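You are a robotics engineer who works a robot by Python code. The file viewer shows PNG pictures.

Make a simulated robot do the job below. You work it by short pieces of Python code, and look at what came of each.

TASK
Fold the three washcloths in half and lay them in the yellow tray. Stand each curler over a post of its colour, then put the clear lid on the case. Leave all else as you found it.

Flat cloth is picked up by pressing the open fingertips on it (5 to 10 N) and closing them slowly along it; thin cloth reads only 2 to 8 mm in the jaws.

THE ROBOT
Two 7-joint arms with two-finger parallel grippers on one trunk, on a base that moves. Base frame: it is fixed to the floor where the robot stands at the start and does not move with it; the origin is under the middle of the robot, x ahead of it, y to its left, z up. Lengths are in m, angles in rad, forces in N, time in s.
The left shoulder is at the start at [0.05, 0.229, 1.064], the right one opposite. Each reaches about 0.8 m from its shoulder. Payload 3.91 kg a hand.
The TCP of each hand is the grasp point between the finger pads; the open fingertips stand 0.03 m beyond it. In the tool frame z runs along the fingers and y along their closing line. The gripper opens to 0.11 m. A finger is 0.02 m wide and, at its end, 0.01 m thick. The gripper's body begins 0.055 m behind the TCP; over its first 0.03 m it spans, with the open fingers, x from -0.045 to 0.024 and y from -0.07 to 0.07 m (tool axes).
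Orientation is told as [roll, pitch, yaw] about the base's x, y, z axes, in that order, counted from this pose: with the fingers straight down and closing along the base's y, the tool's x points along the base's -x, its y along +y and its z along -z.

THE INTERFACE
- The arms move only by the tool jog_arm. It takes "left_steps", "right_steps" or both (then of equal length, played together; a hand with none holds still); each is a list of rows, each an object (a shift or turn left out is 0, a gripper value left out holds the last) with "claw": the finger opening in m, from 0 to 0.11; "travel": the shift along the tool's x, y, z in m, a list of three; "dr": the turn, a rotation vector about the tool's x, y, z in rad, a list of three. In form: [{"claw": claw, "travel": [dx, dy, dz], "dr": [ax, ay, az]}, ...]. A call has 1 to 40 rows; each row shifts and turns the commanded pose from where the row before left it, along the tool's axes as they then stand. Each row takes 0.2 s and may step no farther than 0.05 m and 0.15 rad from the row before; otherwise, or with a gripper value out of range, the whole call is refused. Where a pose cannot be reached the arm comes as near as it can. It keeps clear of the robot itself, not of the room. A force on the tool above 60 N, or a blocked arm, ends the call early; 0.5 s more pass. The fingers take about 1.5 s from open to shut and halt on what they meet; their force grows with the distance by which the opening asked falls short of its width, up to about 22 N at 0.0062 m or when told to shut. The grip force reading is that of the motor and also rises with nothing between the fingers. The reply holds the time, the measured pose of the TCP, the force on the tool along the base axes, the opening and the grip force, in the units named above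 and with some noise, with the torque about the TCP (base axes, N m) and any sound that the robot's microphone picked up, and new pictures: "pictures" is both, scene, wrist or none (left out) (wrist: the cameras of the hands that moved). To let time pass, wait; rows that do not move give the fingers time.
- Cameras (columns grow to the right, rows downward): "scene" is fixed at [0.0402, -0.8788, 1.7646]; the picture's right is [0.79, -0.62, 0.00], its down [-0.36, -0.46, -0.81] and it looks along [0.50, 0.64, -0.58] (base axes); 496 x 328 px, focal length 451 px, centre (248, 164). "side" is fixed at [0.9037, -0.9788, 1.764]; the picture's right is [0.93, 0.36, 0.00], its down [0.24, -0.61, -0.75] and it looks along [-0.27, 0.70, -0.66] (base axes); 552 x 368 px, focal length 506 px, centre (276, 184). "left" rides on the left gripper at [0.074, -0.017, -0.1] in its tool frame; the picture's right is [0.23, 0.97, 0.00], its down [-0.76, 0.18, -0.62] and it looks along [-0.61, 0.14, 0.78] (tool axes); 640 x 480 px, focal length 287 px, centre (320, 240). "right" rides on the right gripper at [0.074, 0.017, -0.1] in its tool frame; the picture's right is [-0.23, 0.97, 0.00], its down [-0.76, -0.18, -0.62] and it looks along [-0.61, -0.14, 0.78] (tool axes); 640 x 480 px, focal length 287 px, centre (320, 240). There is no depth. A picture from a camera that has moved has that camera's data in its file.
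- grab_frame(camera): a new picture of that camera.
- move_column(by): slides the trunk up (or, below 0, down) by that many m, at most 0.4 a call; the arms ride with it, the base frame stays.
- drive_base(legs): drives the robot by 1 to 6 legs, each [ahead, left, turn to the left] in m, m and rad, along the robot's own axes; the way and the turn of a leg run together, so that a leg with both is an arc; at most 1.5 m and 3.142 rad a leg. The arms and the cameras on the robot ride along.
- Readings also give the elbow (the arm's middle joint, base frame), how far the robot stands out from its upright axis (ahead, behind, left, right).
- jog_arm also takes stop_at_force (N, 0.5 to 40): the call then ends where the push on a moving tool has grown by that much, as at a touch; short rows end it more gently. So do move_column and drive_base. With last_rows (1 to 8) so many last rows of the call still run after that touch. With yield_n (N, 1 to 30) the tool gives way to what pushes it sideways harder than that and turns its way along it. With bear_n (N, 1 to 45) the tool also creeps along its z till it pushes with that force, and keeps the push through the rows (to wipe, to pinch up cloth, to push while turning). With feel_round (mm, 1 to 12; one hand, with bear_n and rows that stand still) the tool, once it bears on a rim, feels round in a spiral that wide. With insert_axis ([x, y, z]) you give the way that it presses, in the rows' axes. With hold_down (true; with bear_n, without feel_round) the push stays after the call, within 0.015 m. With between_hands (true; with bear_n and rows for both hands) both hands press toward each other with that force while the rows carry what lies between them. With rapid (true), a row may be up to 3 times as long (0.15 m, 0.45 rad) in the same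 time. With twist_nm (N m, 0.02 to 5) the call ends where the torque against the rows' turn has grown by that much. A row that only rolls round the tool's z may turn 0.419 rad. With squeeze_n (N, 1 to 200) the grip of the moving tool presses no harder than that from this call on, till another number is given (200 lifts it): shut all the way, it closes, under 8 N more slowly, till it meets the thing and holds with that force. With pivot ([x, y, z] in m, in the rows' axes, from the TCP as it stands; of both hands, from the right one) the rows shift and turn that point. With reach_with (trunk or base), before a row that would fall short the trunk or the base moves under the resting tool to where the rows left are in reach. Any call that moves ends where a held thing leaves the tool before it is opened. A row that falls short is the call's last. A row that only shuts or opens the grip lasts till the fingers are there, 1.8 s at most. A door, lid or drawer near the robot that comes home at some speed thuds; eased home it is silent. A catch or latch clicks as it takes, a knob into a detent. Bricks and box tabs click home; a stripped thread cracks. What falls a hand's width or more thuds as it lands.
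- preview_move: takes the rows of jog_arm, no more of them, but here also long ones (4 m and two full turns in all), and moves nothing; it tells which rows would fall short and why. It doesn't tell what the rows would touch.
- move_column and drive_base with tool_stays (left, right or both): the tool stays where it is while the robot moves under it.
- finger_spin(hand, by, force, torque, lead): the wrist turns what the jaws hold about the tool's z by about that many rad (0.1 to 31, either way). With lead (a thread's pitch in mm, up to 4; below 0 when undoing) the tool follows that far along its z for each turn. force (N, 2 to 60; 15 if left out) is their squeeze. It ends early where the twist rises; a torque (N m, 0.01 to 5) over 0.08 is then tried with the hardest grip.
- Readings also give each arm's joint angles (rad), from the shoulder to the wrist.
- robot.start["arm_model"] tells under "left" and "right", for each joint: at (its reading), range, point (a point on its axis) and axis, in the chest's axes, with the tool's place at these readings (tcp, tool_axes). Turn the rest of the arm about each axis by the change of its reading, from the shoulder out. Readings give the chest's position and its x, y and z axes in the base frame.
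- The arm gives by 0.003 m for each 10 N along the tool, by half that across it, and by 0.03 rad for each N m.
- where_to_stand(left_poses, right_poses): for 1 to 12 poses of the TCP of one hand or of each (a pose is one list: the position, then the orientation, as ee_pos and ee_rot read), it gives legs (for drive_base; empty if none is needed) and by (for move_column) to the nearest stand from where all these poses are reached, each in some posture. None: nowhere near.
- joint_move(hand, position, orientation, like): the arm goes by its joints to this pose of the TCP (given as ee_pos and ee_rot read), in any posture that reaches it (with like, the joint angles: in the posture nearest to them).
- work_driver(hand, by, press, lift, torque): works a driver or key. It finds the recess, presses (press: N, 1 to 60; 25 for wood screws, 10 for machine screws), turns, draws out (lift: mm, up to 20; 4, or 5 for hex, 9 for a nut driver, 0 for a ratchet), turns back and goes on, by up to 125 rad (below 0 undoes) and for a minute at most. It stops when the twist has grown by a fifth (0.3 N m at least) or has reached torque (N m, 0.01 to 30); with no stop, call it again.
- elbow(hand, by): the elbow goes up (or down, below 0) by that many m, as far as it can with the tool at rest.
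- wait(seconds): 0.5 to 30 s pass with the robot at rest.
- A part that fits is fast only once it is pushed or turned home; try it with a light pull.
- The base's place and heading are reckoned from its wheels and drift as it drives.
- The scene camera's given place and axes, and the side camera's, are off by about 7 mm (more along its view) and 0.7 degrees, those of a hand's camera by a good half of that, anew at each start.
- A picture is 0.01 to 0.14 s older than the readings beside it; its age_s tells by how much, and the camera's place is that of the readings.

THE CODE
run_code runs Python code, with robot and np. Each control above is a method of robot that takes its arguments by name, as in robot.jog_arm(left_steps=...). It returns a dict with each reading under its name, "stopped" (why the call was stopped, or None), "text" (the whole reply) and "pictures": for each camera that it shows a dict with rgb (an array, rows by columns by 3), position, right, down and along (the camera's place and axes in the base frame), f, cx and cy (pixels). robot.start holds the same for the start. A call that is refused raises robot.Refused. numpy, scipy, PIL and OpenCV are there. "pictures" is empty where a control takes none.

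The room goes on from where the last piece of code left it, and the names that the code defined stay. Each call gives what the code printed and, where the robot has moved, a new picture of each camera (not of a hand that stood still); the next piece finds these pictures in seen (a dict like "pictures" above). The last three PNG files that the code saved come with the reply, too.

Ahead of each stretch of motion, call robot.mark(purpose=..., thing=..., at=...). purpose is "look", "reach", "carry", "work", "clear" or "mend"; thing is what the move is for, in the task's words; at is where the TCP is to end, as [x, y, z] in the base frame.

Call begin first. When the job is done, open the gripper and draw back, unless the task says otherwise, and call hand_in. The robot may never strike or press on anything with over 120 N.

Request:
begin()

```text
The code runs in /workdir/runs/start0.
t: 0.0
left_ee_pos: [0.4971, 0.2559, 1.0457]
left_ee_rot: [-0.002, -0.007, 0.009]
left_contact_force: [0.0, 0.0, 0.0]
left_torque: [0.0, 0.0, 0.0]
left_gripper_width: 0.1099
left_grip_force: 0.1
left_joint angles: [2.138, 0.757, -1.876, 1.475, -1.182, 1.702, -2.452]
left_elbow: [0.2539, 0.428, 1.1869]
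right_ee_pos: [0.2535, -0.3939, 0.9995]
right_ee_rot: [-0.004, -0.009, 0.0]
right_contact_force: [0.0, 0.0, 0.0]
right_torque: [0.0, 0.0, 0.0]
right_gripper_width: 0.1099
right_grip_force: 0.1
right_joint angles: [0.871, 1.932, -0.513, 2.288, -1.145, 1.696, -2.632]
right_elbow: [-0.0161, -0.522, 1.1421]
trunk travel left (down, up): [-0.284, 0.219]
robot x, y, heading: [0.0034, -0.0034, 0.002]
stands out: [0.54, 0.3, 0.5, 0.59]
chest position: [0.0002, 0.0, 1.0643]
chest axes: [[1.0, 0.0, 0.0], [0.0, 1.0, 0.0], [0.0, 0.0, 1.0]]
at 0 s; pictures: scene, right, left, side
```

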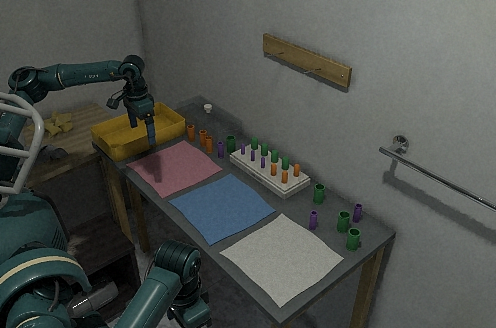

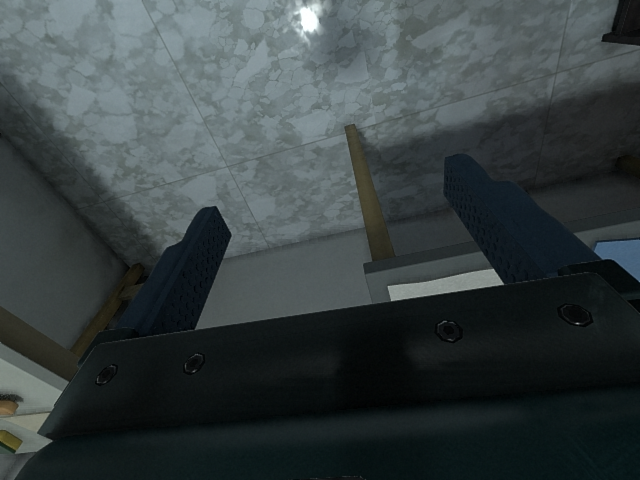

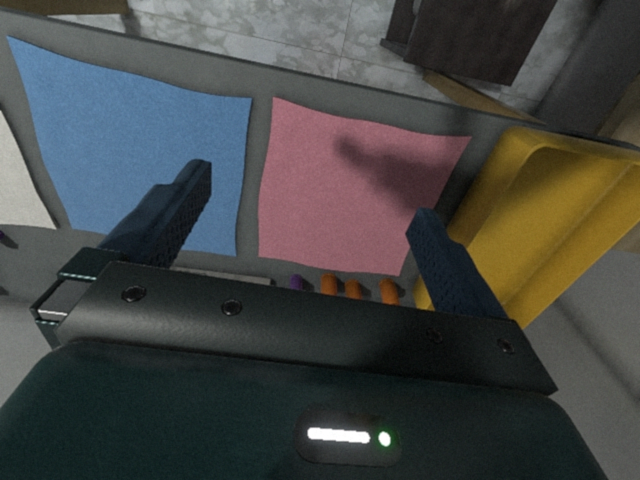

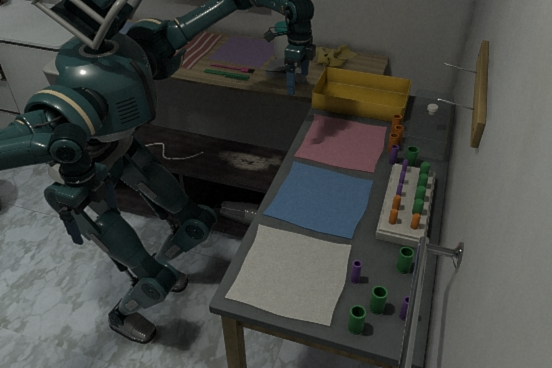

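```python
from PIL import Image
import cv2
S=robot.start
print(S.keys())
for k,v in S['pictures'].items():
    print(k,{a:(b if a!='rgb' else b.shape) for a,b in v.items()})
print(S['arm_model'])
def up(rgb,name,box=None,s=3,gam=1.0):
    im=rgb if box is None else rgb[box[1]:box[3],box[0]:box[2]]
    im=(255*(im/255.)**gam).astype(np.uint8)
    im=cv2.resize(im,None,fx=s,fy=s,interpolation=cv2.INTER_CUBIC)
    Image.fromarray(im).save(name)
up(S['pictures']['scene']['rgb'],'a.png',(80,80,410,328),4,0.8)
up(S['pictures']['side']['rgb'],'b.png',(200,50,480,368),4,0.8)
```

```text
dict_keys(['stopped', 'text', 't', 'left_ee_pos', 'left_ee_rot', 'left_contact_force', 'left_torque', 'left_gripper_width', 'left_grip_force', 'left_joint angles', 'left_elbow', 'right_ee_pos', 'right_ee_rot', 'right_contact_force', 'right_torque', 'right_gripper_width', 'right_grip_force', 'right_joint angles', 'right_elbow', 'trunk travel left (down, up)', 'robot x, y, heading', 'stands out', 'chest position', 'chest axes', 'pictures', 'arm_model'])
scene {'position': array([ 0.0402, -0.8788,  1.7646]), 'right': array([ 0.7877, -0.616 ,  0.    ]), 'down': array([-0.358 , -0.4578, -0.8138]), 'along': array([ 0.5013,  0.6411, -0.5811]), 'f': 450.6, 'cx': 248.0, 'cy': 164.0, 'age_s': 0.133, 'rgb': (328, 496, 3)}
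right {'position': array([ 0.1792, -0.3764,  1.1001]), 'right': array([ 2.262e-01,  9.741e-01, -5.000e-04]), 'down': array([ 0.7577, -0.1756,  0.6286]), 'along': array([ 0.6123, -0.1425, -0.7777]), 'f': 287.4, 'cx': 320.0, 'cy': 240.0, 'age_s': 0.128, 'rgb': (480, 640, 3)}
left {'position': array([0.4228, 0.238 , 1.1451]), 'right': array([-0.236 ,  0.9717, -0.0018]), 'down': array([0.7569, 0.185 , 0.6268]), 'along': array([ 0.6094,  0.1465, -0.7792]), 'f': 287.4, 'cx': 320.0, 'cy': 240.0, 'age_s': 0.106, 'rgb': (480, 640, 3)}
side {'position': array([ 0.9037, -0.9788,  1.764 ]), 'right': array([0.9313, 0.3641, 0.    ]), 'down': array([ 0.2397, -0.6131, -0.7527]), 'along': array([-0.2741,  0.701 , -0.6583]), 'f': 505.5, 'cx': 276.0, 'cy': 184.0, 'age_s': 0.133, 'rgb': (368, 552, 3)}
{'left': {'at': [2.13855, 0.758, -1.87571, 1.47515, -1.18124, 1.7017, -2.45254], 'range': [[-1.15192, 2.96706], [-0.40143, 2.56563], [-2.56563, 2.56563], [0.03491, 2.51327], [-2.86234, 2.86234], [-2.00713, 2.00713], [-3.00197, 3.00197]], 'point': [[0.05, 0.1646, 0.0], [0.05, 0.229, 0.0], [0.1069, 0.2929, 0.0363], [0.2541, 0.4283, 0.123], [0.3388, 0.3834, 0.1437], [0.4958, 0.2561, 0.1715], [0.4961, 0.2561, 0.1165]], 'axis': [[0.0, -1.0, 0.0], [-0.5377, 0.0, 0.8431], [-0.6123, -0.6875, -0.3905], [0.3388, 0.218, -0.9152], [-0.7696, 0.6239, -0.1363], [0.6294, 0.7771, 0.0032], [-0.0065, 0.0011, 1.0]], 'slides': [False, False, False, False, False, False, False], 'tcp': [0.497, 0.2559, -0.0185], 'tool_axes': [[-0.9999, -0.0082, -0.0065], [-0.0082, 1.0, -0.0012], [0.0065, -0.0011, -1.0]]}, 'right': {'at': [0.87144, 1.9319, -0.5126, 2.28778, -1.14476, 1.69576, -2.63283], 'range': [[-1.15192, 2.96706], [-0.40143, 2.56563], [-2.56563, 2.56563], [0.03491, 2.51327], [-2.86234, 2.86234], [-2.00713, 2.00713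], [-3.00197, 3.00197]], 'point': [[0.05, -0.1646, 0.0], [0.05, -0.229, 0.0], [0.0249, -0.316, 0.0212], [-0.0156, -0.5225, 0.0779], [0.0754, -0.4924, 0.0988], [0.2519, -0.3936, 0.1254], [0.2524, -0.3937, 0.0704]], 'axis': [[0.0, -1.0, 0.0], [-0.6438, 0.0, -0.7652], [-0.2704, -0.9355, 0.2275], [-0.3081, 0.3079, 0.9001], [0.8652, 0.4842, 0.1306], [-0.4876, 0.873, -0.0064], [0.0083, -0.0027, -1.0]], 'slides': [False, False, False, False, False, False, False], 'tcp': [0.2535, -0.3941, -0.0646], 'tool_axes': [[-1.0, -0.0006, -0.0083], [-0.0005, 1.0, -0.0027], [0.0083, -0.0027, -1.0]]}}
at 0 s; pictures: a.png, b.png
```

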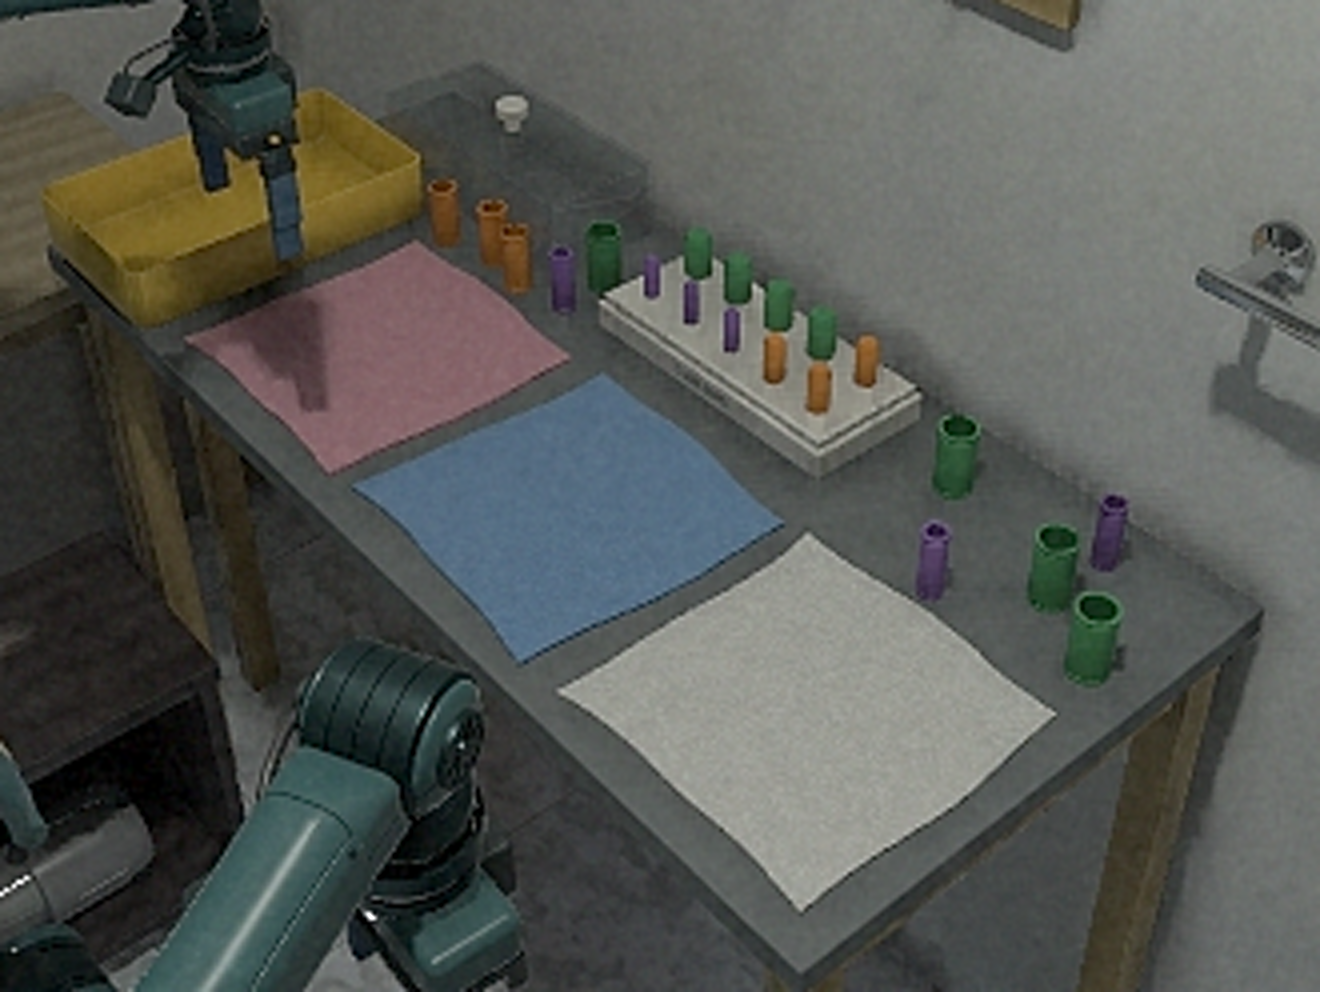

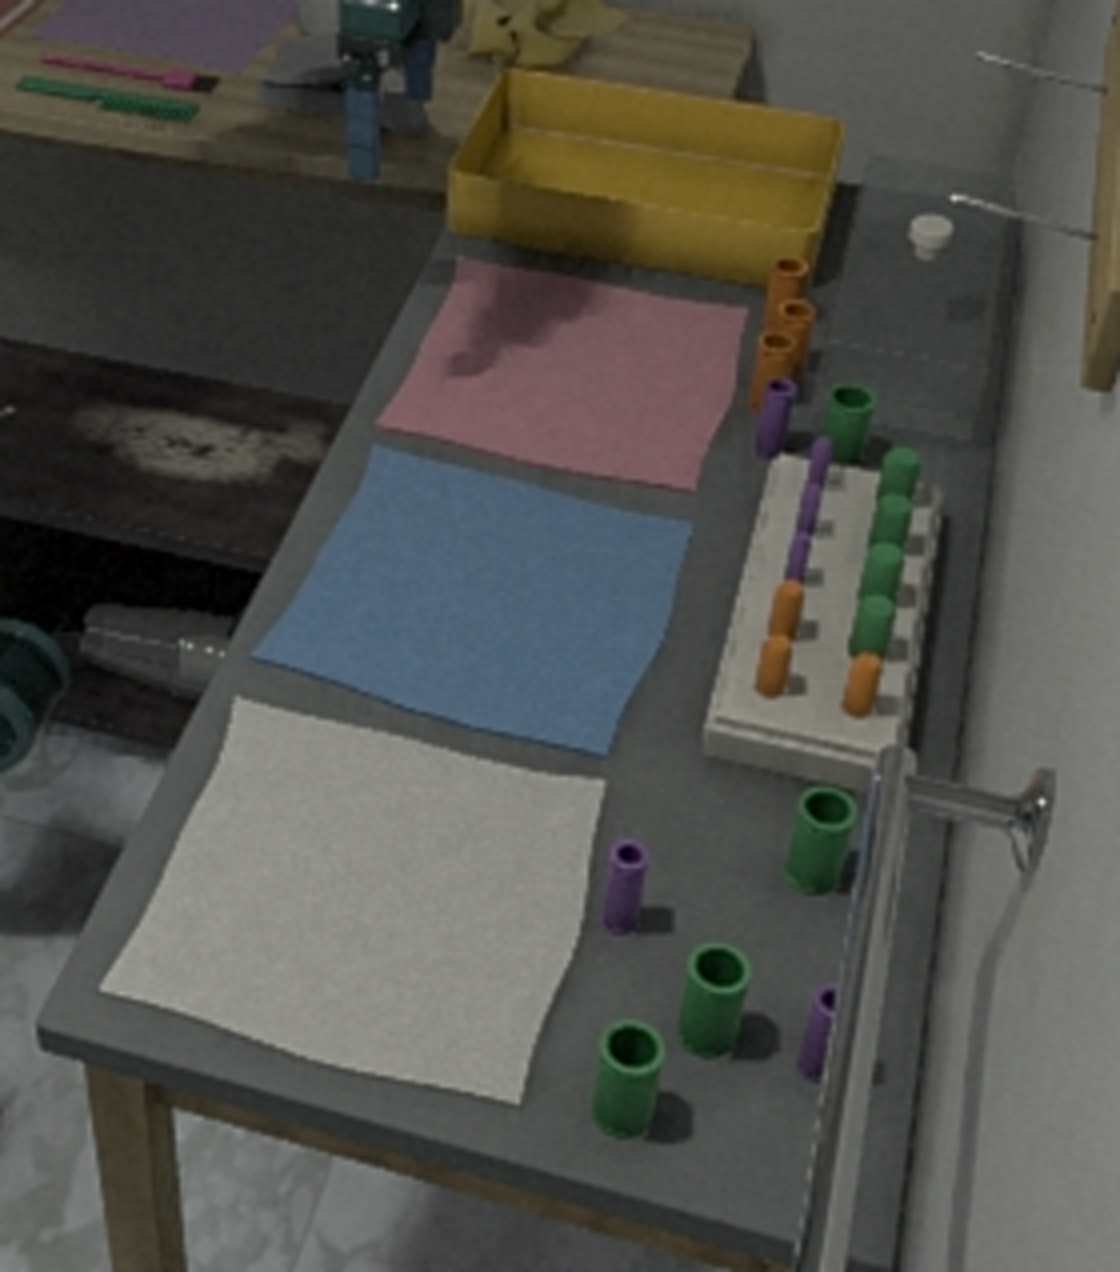

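```python
import time
def avg(cam,n=10):
    fs=[robot.grab_frame(camera=cam) for i in range(n)]
    p=dict(fs[-1]['pictures'][cam]) if 'pictures' in fs[-1] else dict(fs[-1])
    p['rgb']=np.mean([f['pictures'][cam]['rgb'].astype(float) for f in fs],0)
    return p
t0=time.time()
P0={c:avg(c) for c in ['scene','side','left','right']}
print(time.time()-t0)
def ray(p,uv):
    d=p['along']+p['right']*(uv[0]-p['cx'])/p['f']+p['down']*(uv[1]-p['cy'])/p['f']
    return np.array(p['position']),d/np.linalg.norm(d)
def onz(p,uv,z):
    o,d=ray(p,uv); return o+d*(z-o[2])/d[2]
def proj(p,X):
    v=np.array(X)-p['position']; z=v@p['along']
    return np.array([p['cx']+p['f']*(v@p['right'])/z,p['cy']+p['f']*(v@p['down'])/z]).T
def tri(obs):
    A=np.zeros((3,3));b=np.zeros(3)
    for p,uv in obs:
        o,d=ray(p,uv);M=np.eye(3)-np.outer(d,d);A+=M;b+=M@o
    X=np.linalg.solve(A,b)
    return X,[np.round(proj(p,X)-uv,1) for p,uv in obs]
def up(rgb,name,box=None,s=3,gam=1.0,grid=0):
    im=rgb if box is None else rgb[box[1]:box[3],box[0]:box[2]]
    im=(255*(np.clip(im,0,255)/255.)**gam).astype(np.uint8)
    im=cv2.resize(im,None,fx=s,fy=s,interpolation=cv2.INTER_CUBIC)
    Image.fromarray(im).save(name)
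up(P0['scene']['rgb'],'a.png',(80,80,410,328),4,0.8)
up(P0['side']['rgb'],'b.png',(200,50,480,368),4,0.8)
up(P0['left']['rgb'],'c.png',None,2,0.8)
```

```text
12.235126972198486
at 0 s; pictures: a.png, b.png, c.png
```

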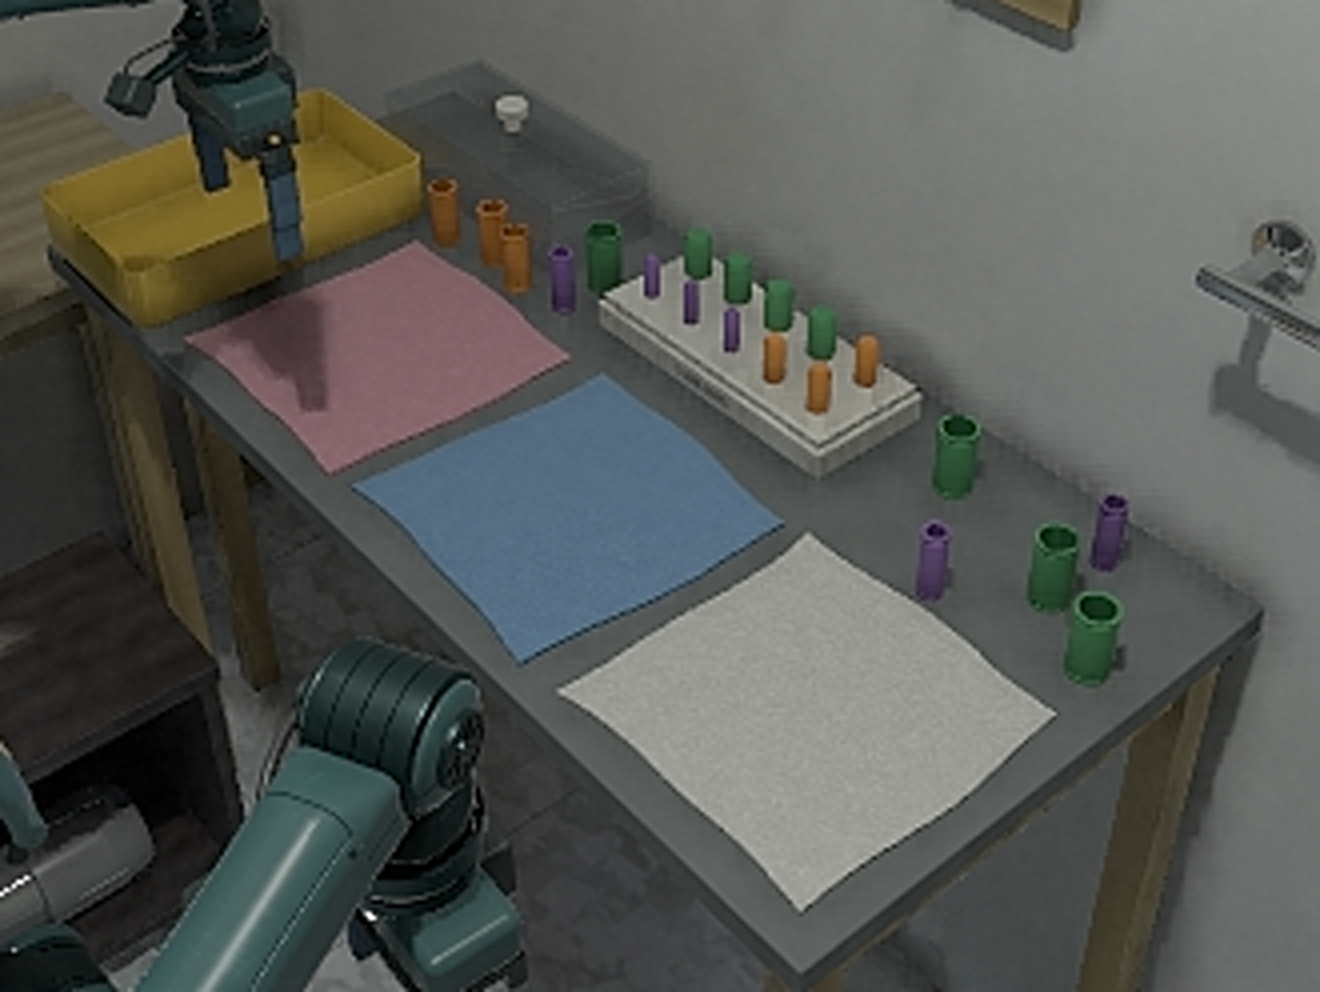

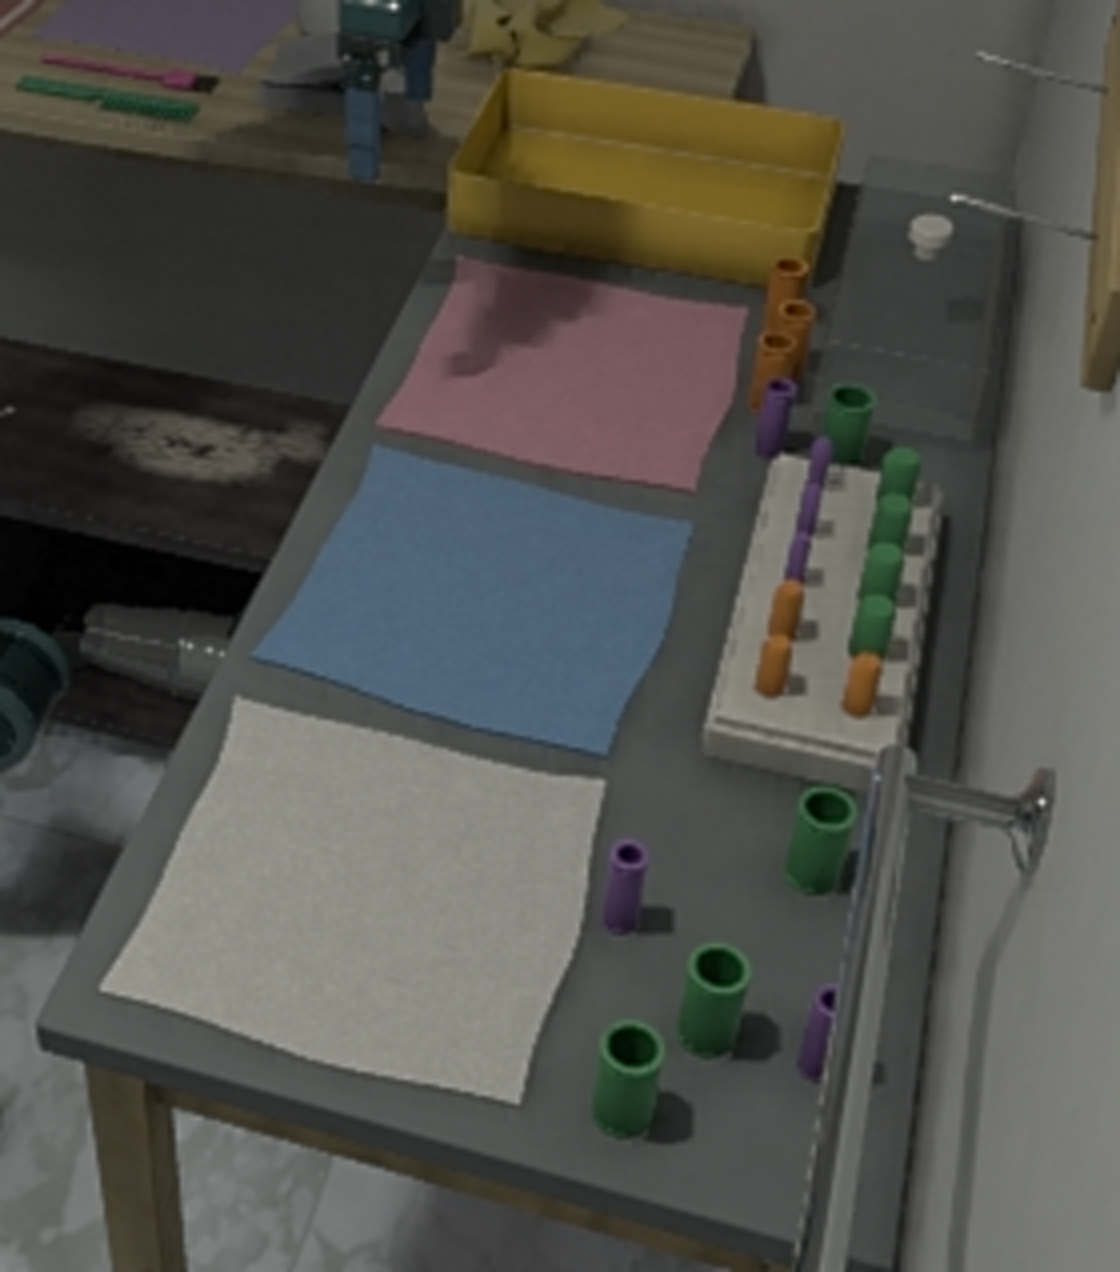

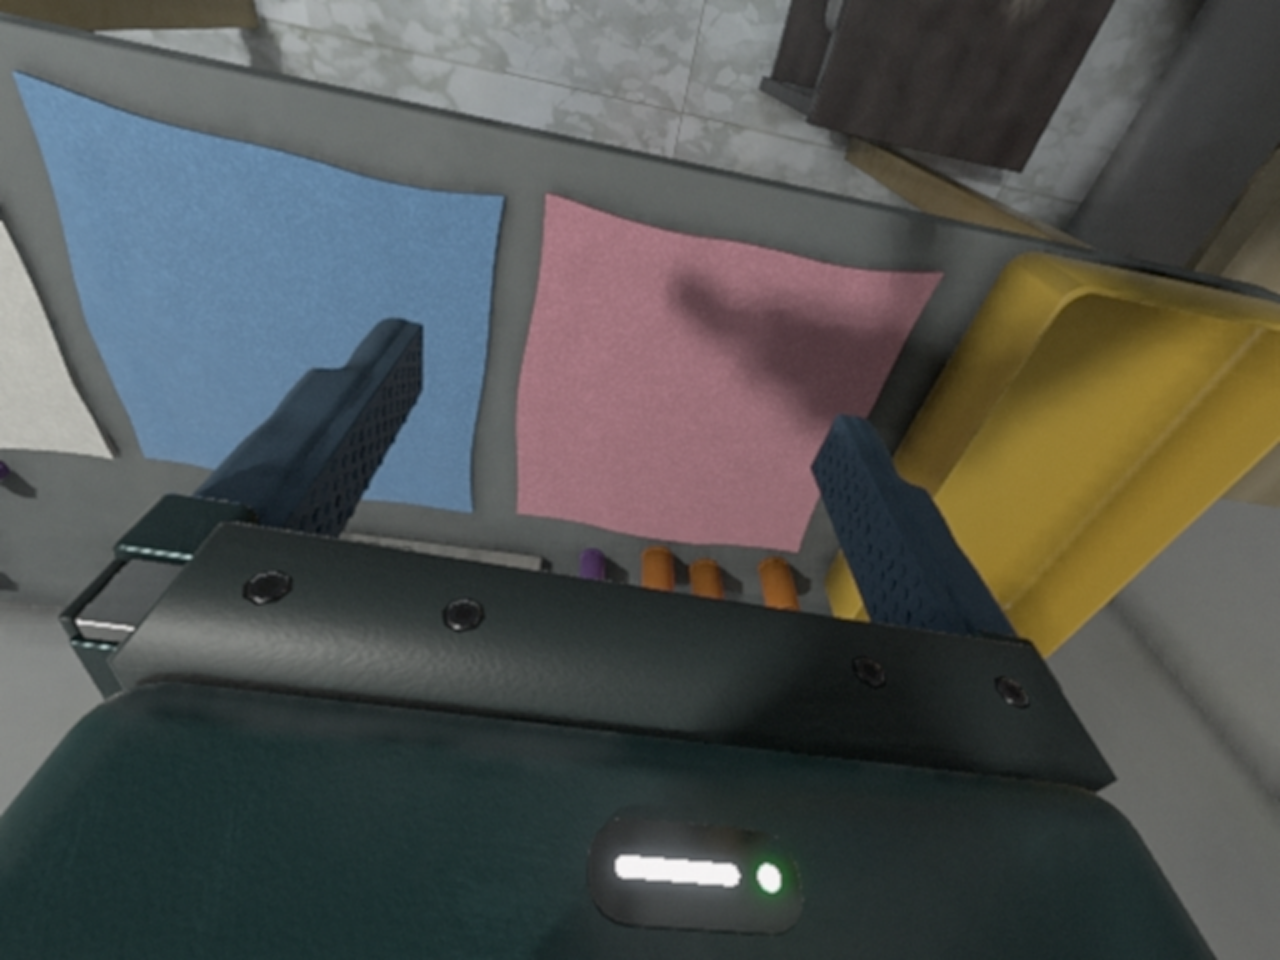

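```python
sc=lambda u,v:np.array([80+u/4,80+v/4]); sd=lambda u,v:np.array([200+u/4,50+v/4]); lf=lambda u,v:np.array([u/2,v/2])
pts={
'pinkNL':(sc(185,341),sd(459,259),lf(943,273)),
'pinkFL':(sc(416,240),sd(748,308),lf(798,552)),
'pinkFR':(sc(571,356),sd(694,490),lf(518,513)),
'pinkNR':(sc(331,473),sd(377,425),lf(547,194)),
'blueNL':(sc(352,486),sd(375,447),lf(504,196)),
'blueFL':(sc(603,374),sd(693,522),lf(472,512)),
'blueFR':(sc(785,524),sd(607,753),lf(144,457)),
'blueNR':(sc(521,661),sd(251,657),lf(12,71)),
'whNL':(sc(557,691),sd(236,699),None),
'whFL':(sc(808,533),sd(606,781),lf(113,458)),
'whFR':(sc(1057,713),sd(520,1103),None),
'whNR':(sc(801,910),sd(102,988),None),
'tabNR':(sc(803,975),sd(38,1025),None),
'o1':(sc(443,186),sd(790,266),None),
'o2':(sc(492,206),sd(797,308),None),
'o3':(sc(515,230),sd(777,341),None),
'p1':(sc(562,251),sd(780,386),None),
'g1':(sc(604,230),sd(851,396),None),
'g2':(sc(959,425),sd(827,805),None),
'p2':(sc(935,529),sd(629,853),None),
'g3':(sc(1057,537),sd(718,965),None),
'g4':(sc(1098,605),sd(632,1043),None),
'p3':(sc(1115,502),sd(830,997),None),
'knob':(sc(512,105),sd(931,227),None),
'PP1':(sc(652,257),sd(823,440),None),
'PO2':(sc(820,366),sd(776,642),None),
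'PO3':(sc(868,340),sd(866,660),None),
'PG1':(sc(699,233),sd(902,456),None),
'caseNRb':(sc(820,478),sd(704,752),None),
'caseNRt':(sc(820,458),sd(706,730),None),
'trayNRt':(sc(130,268),sd(452,170),None),
'trayFRt':(sc(420,157),sd(820,233),None),
'trayFLt':(sc(322,90),sd(842,121),None),
'trayNLt':(sc(44,190),sd(506,70),None),
'barend':(sc(1202,277),sd(892,752),None),
}
W={}
for k,(a,b,c) in pts.items():
    X,r=tri([(P0['scene'],a),(P0['side'],b)]);W[k]=X
    s=f"{k:8s} {np.round(X,3)} {r}"
    if c is not None:
        X2,r2=tri([(P0['scene'],a),(P0['side'],b),(P0['left'],c)])
        s+=f" | {np.round(X2,3)} {r2}"
    print(s)
```

```text
pinkNL   [0.502 0.413 0.822] [array([0.6, 1.8]), array([ 0.5, -1.9])] | [0.499 0.43  0.812] [array([-1.7,  2.1]), array([ 1.1, -2.2]), array([-6.3,  4. ])]
pinkFL   [0.746 0.418 0.83 ] [array([0.6, 1.7]), array([ 0.6, -2. ])] | [0.746 0.449 0.806] [array([-2.9,  3.3]), array([ 1.8, -1.1]), array([-3.3,  6. ])]
pinkFR   [0.757 0.179 0.826] [array([0.5, 1.5]), array([ 0.6, -1.9])] | [0.761 0.21  0.799] [array([-3.3,  3.1]), array([ 3.1, -0.8]), array([-4.1,  4.3])]
pinkNR   [0.515 0.173 0.821] [array([0.6, 1.7]), array([ 0.6, -1.8])] | [0.513 0.199 0.8  ] [array([-3. ,  2.6]), array([ 2.8, -1.5]), array([-6.1,  3.2])]
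blueNL   [0.521 0.151 0.818] [array([0.7, 1.7]), array([ 0.6, -1.9])] | [0.52  0.176 0.798] [array([-2.8,  2.7]), array([ 2.9, -1.5]), array([-5.8,  2.8])]
blueFL   [0.765 0.142 0.826] [array([0.4, 1.2]), array([ 0.5, -1.6])] | [0.769 0.173 0.799] [array([-3.4,  2.8]), array([ 3.1, -0.4]), array([-4.2,  4. ])]
blueFR   [ 0.765 -0.097  0.822] [array([0.3, 0.6]), array([ 0.3, -0.8])] | [ 0.77  -0.075  0.797] [array([-3.3,  2.3]), array([3.5, 0.5]), array([-5.4,  2.9])]
blueNR   [ 0.52  -0.091  0.818] [array([0.6, 1.5]), array([ 0.6, -1.7])] | [ 0.52  -0.071  0.795] [array([-3.,  3.]), array([ 3.6, -0.6]), array([-8.4,  1.6])]
whNL     [ 0.525 -0.129  0.815] [array([0.6, 1.5]), array([ 0.6, -1.7])]
whFL     [ 0.771 -0.119  0.823] [array([0.5, 1.1]), array([ 0.5, -1.5])] | [ 0.776 -0.097  0.798] [array([-3.1,  2.8]), array([ 3.7, -0. ]), array([-5.6,  2.9])]
whFR     [ 0.787 -0.36   0.82 ] [array([0.2, 0.5]), array([ 0.2, -0.7])]
whNR     [ 0.542 -0.369  0.812] [array([0.3, 0.6]), array([ 0.3, -0.7])]
tabNR    [ 0.517 -0.401  0.804] [array([0.2, 0.4]), array([ 0.2, -0.5])]
o1       [0.773 0.407 0.885] [array([0.6, 1.8]), array([ 0.6, -2.2])]
o2       [0.79  0.348 0.886] [array([0.5, 1.6]), array([ 0.6, -2. ])]
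o3       [0.784 0.301 0.885] [array([0.5, 1.6]), array([ 0.6, -2.1])]
p1       [0.797 0.246 0.885] [array([0.5, 1.6]), array([ 0.6, -2.1])]
g1       [0.848 0.251 0.886] [array([0.5, 1.5]), array([ 0.6, -1.9])]
g2       [ 0.902 -0.144  0.882] [array([0.4, 1. ]), array([ 0.5, -1.4])]
p2       [ 0.805 -0.217  0.878] [array([0.5, 1.1]), array([ 0.5, -1.5])]
g3       [ 0.869 -0.277  0.879] [array([0.4, 0.7]), array([ 0.4, -1.1])]
g4       [ 0.838 -0.343  0.879] [array([0.3, 0.7]), array([ 0.3, -0.9])]
p3       [ 0.928 -0.28   0.883] [array([0.3, 0.6]), array([ 0.3, -0.9])]
knob     [0.87  0.43  0.929] [array([0.5, 1.8]), array([ 0.7, -2.3])]
PP1      [0.839 0.169 0.903] [array([0.4, 1.3]), array([ 0.5, -1.7])]
PO2      [ 0.849 -0.04   0.902] [array([0.5, 1.4]), array([ 0.6, -1.9])]
PO3      [ 0.903 -0.038  0.903] [array([0.5, 1.2]), array([ 0.6, -1.7])]
PG1      [0.893 0.17  0.905] [array([0.5, 1.6]), array([ 0.7, -2.1])]
caseNRb  [ 0.822 -0.075  0.824] [array([0.3, 0.8]), array([ 0.4, -1.1])]
caseNRt  [ 0.821 -0.075  0.845] [array([0.4, 1. ]), array([ 0.5, -1.4])]
trayNRt  [0.48  0.452 0.884] [array([0.9, 2.6]), array([ 0.7, -2.8])]
trayFRt  [0.786 0.468 0.883] [array([0.6, 2. ]), array([ 0.7, -2.5])]
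trayFLt  [0.772 0.636 0.892] [array([0.5, 1.7]), array([ 0.6, -2.1])]
trayNLt  [0.473 0.628 0.886] [array([0.7, 1.9]), array([ 0.5, -2.1])]
barend   [ 0.924 -0.316  1.106] [array([0.2, 0.5]), array([ 0.2, -0.7])]
at 0 s; pictures: none, as the robot has not moved
```

```python
up(P0['scene']['rgb'],'a.png',None,3,0.65)
up(P0['side']['rgb'],'b.png',None,3,0.65)
up(P0['right']['rgb'],'c.png',None,2,0.7)
```

```text
at 0 s; pictures: a.png, b.png, c.png
```

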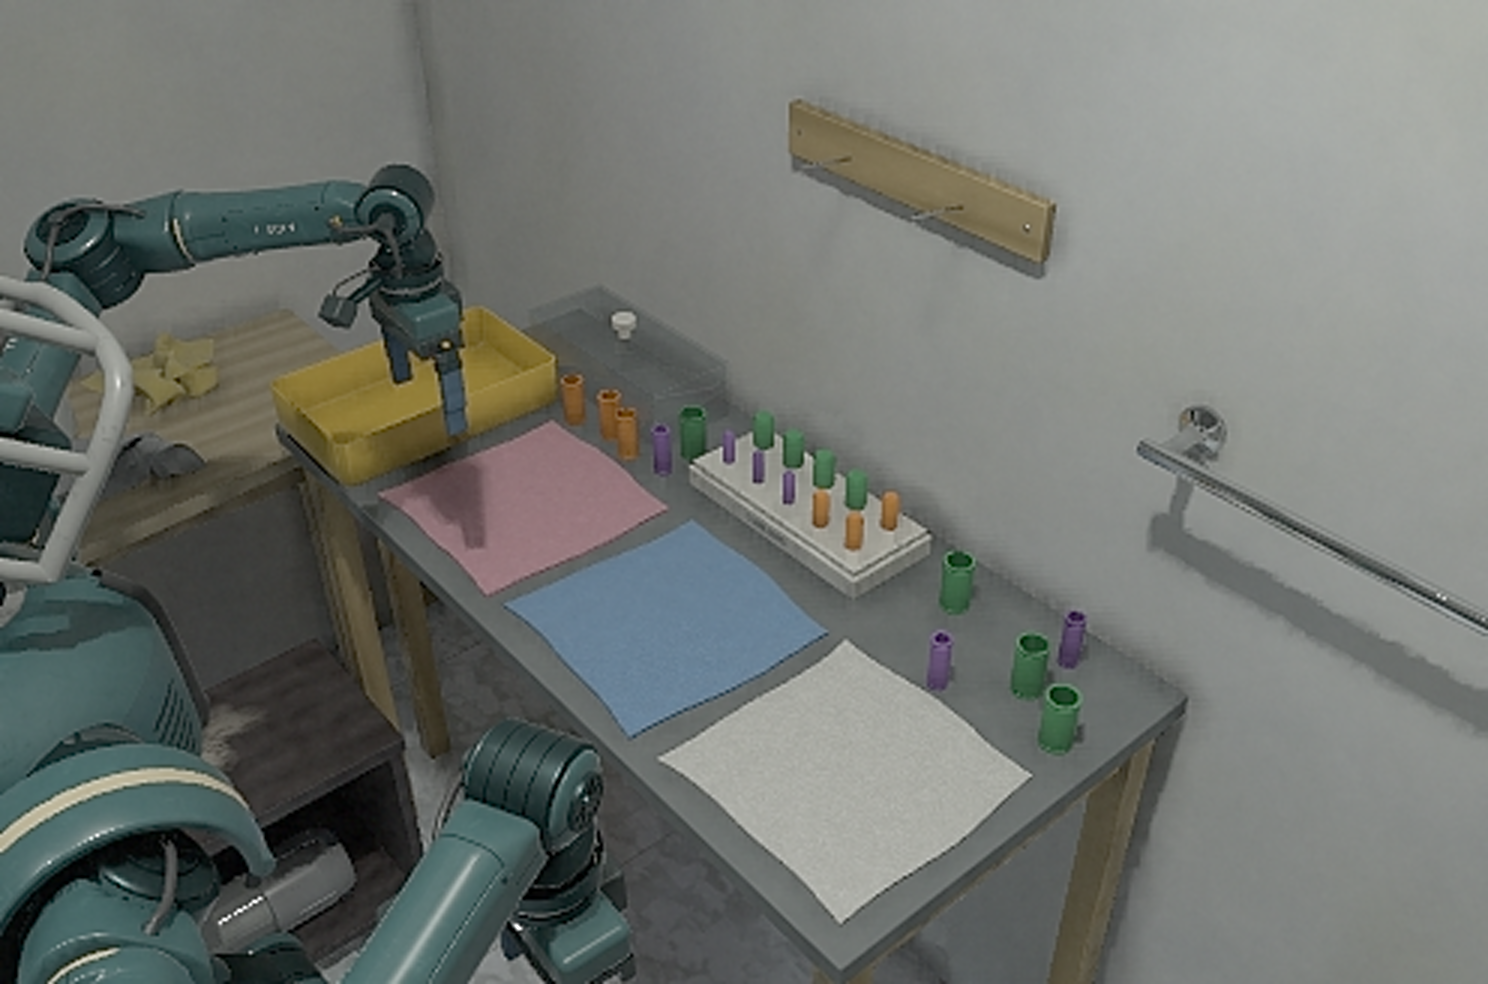

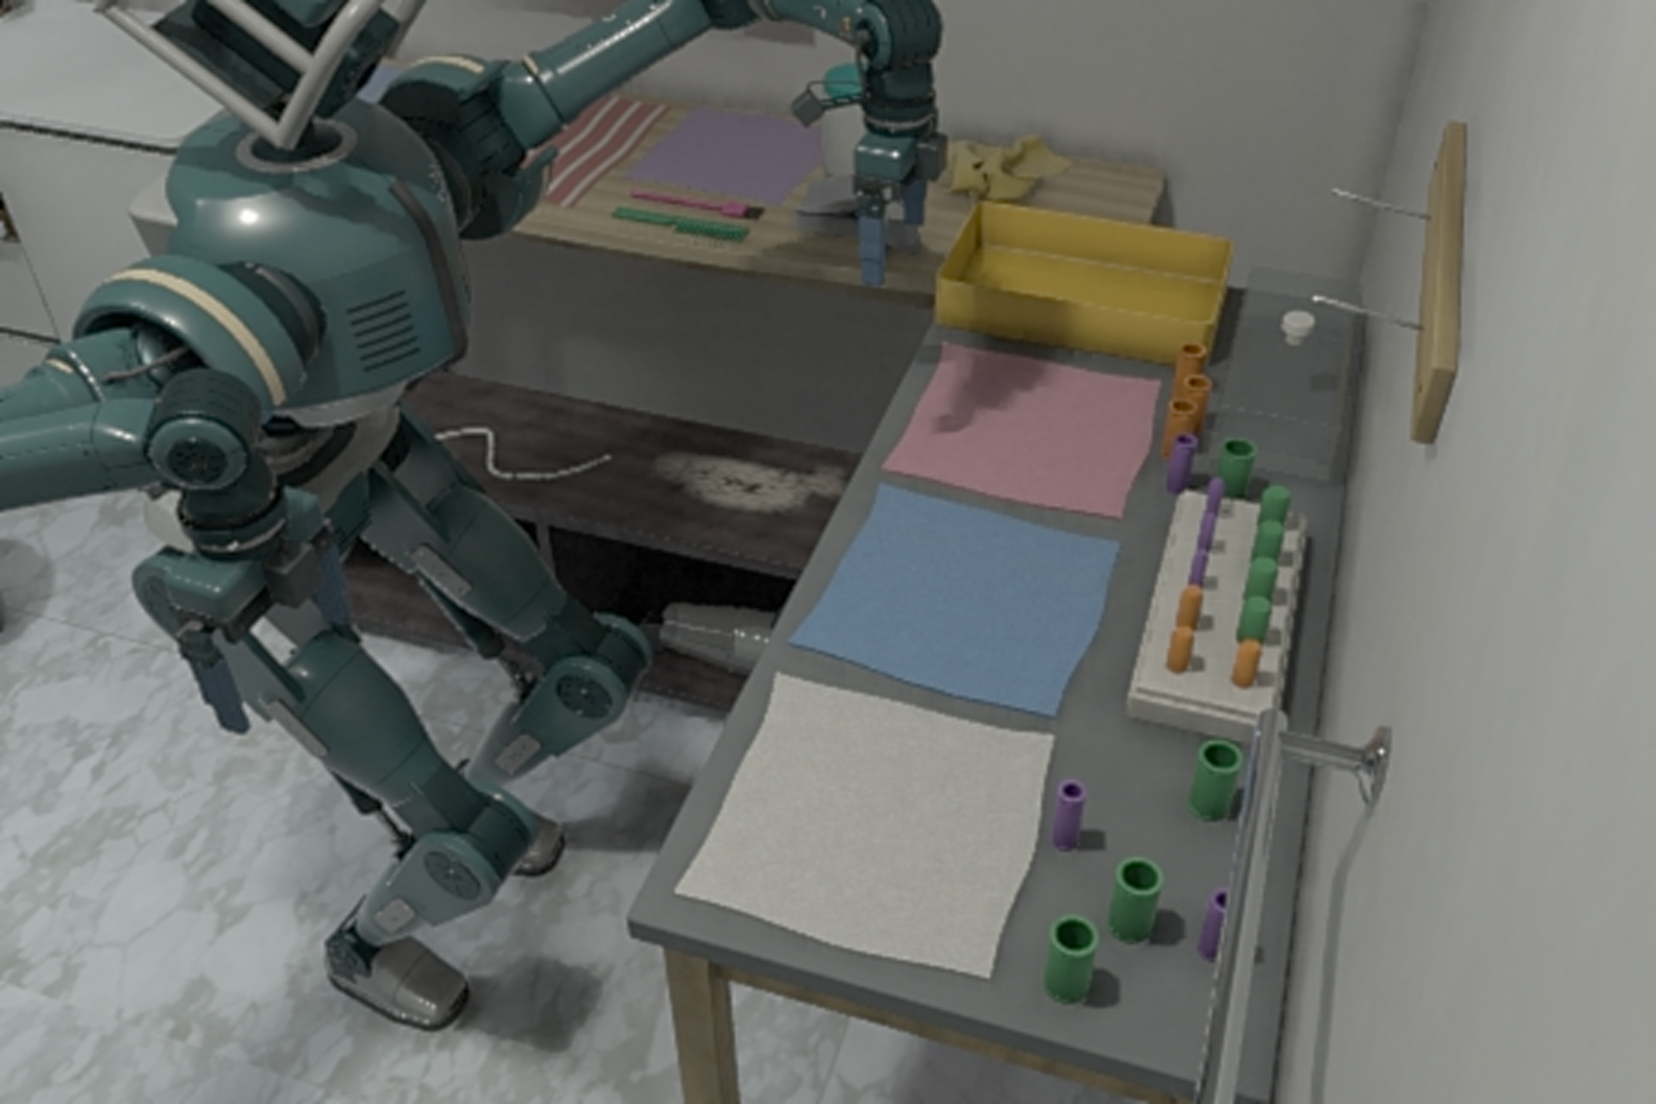

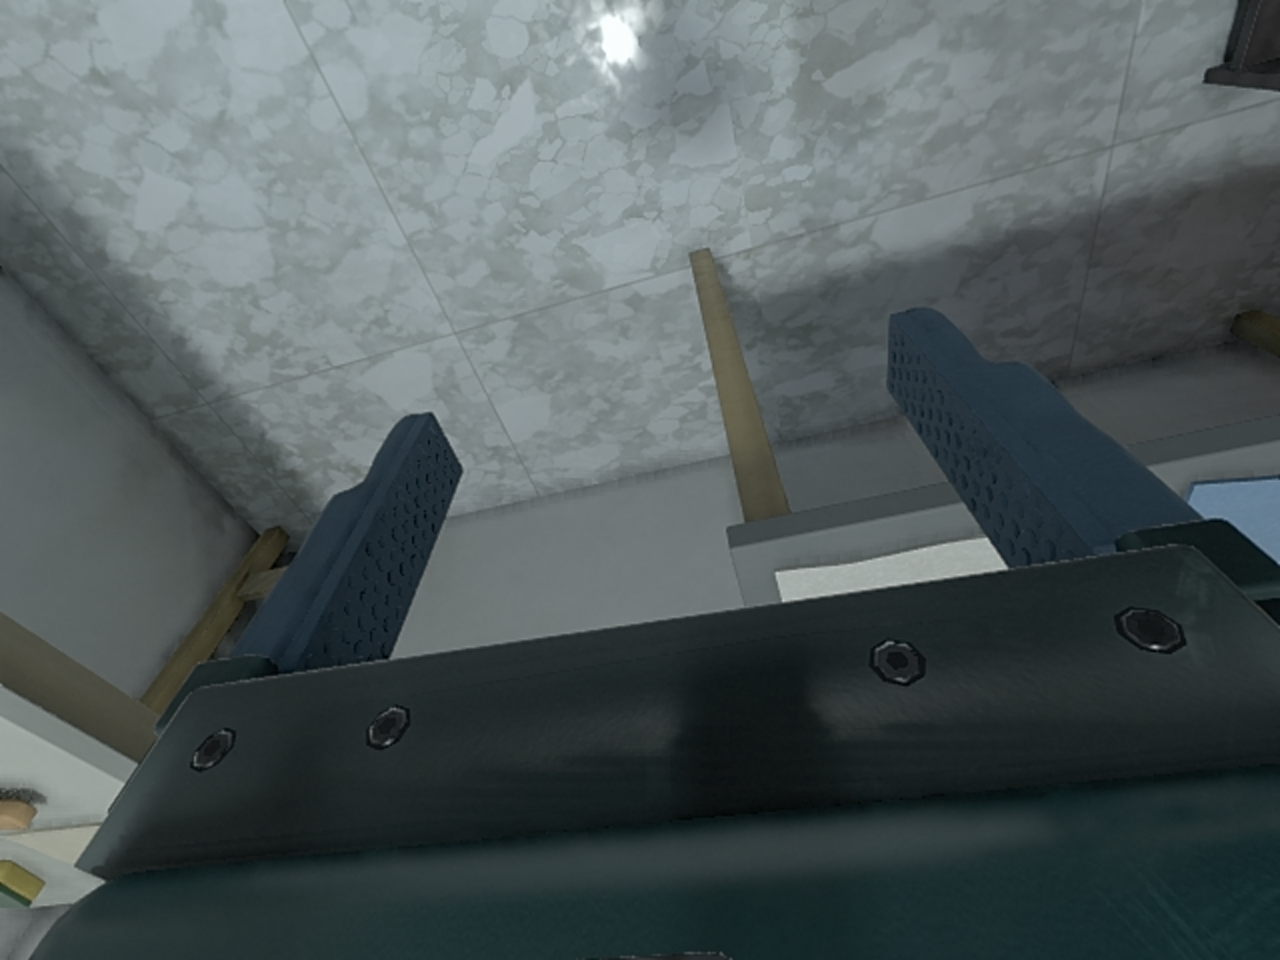

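```python
from scipy.spatial.transform import Rotation as Rot
from scipy.optimize import least_squares
R0=np.diag([-1.,1,-1])
def Rof(rpy): return Rot.from_euler('xyz',rpy).as_matrix()@R0
def rpyof(R): return Rot.from_matrix(R@R0.T).as_euler('xyz')
pose0={h:(np.array(S[h+'_ee_pos']),Rof(S[h+'_ee_rot'])) for h in ['left','right']}
for h in ['left','right']:
    p,R=pose0[h]
    print(h,np.round(R,4).tolist(), np.round(R.T@(P0[h]['position']-p),4))
    for y in (-.055,.055):
        for x in (.01,-.01):
            print(y,x,np.round(2*proj(P0[h],p+R@[x,y,.03])))
    for y in (-.06,.06):
        print('scene',np.round(3*proj(P0['scene'],p+R@[0,y,.03])),'side',np.round(3*proj(P0['side'],p+R@[0,y,.03])))
up(P0['scene']['rgb'],'a.png',(100,80,180,160),12,0.65)
up(P0['side']['rgb'],'b.png',(260,30,340,110),12,0.65)
up(P0['side']['rgb'],'c.png',(40,170,130,260),11,0.65)
```

```text
left [[-0.9999, -0.009, 0.007], [-0.009, 1.0, -0.0019], [-0.007, -0.002, -1.0]] [ 0.0738 -0.0174 -0.0999]
-0.055 0.01 [422. 315.]
-0.055 -0.01 [422. 388.]
0.055 0.01 [853. 406.]
0.055 -0.01 [821. 466.]
scene [443. 446.] side [881. 282.]
scene [388. 397.] side [921. 223.]
right [[-1.0, 0.0, 0.009], [0.0, 1.0, -0.004], [-0.009, -0.004, -1.0]] [ 0.0734  0.0171 -0.1013]
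-0.055 0.01 [427. 403.]
-0.055 -0.01 [459. 462.]
0.055 0.01 [856. 311.]
0.055 -0.01 [856. 384.]
scene [ 594. 1096.] side [240. 723.]
scene [498. 965.] side [341. 614.]
at 0 s; pictures: a.png, b.png, c.png
```

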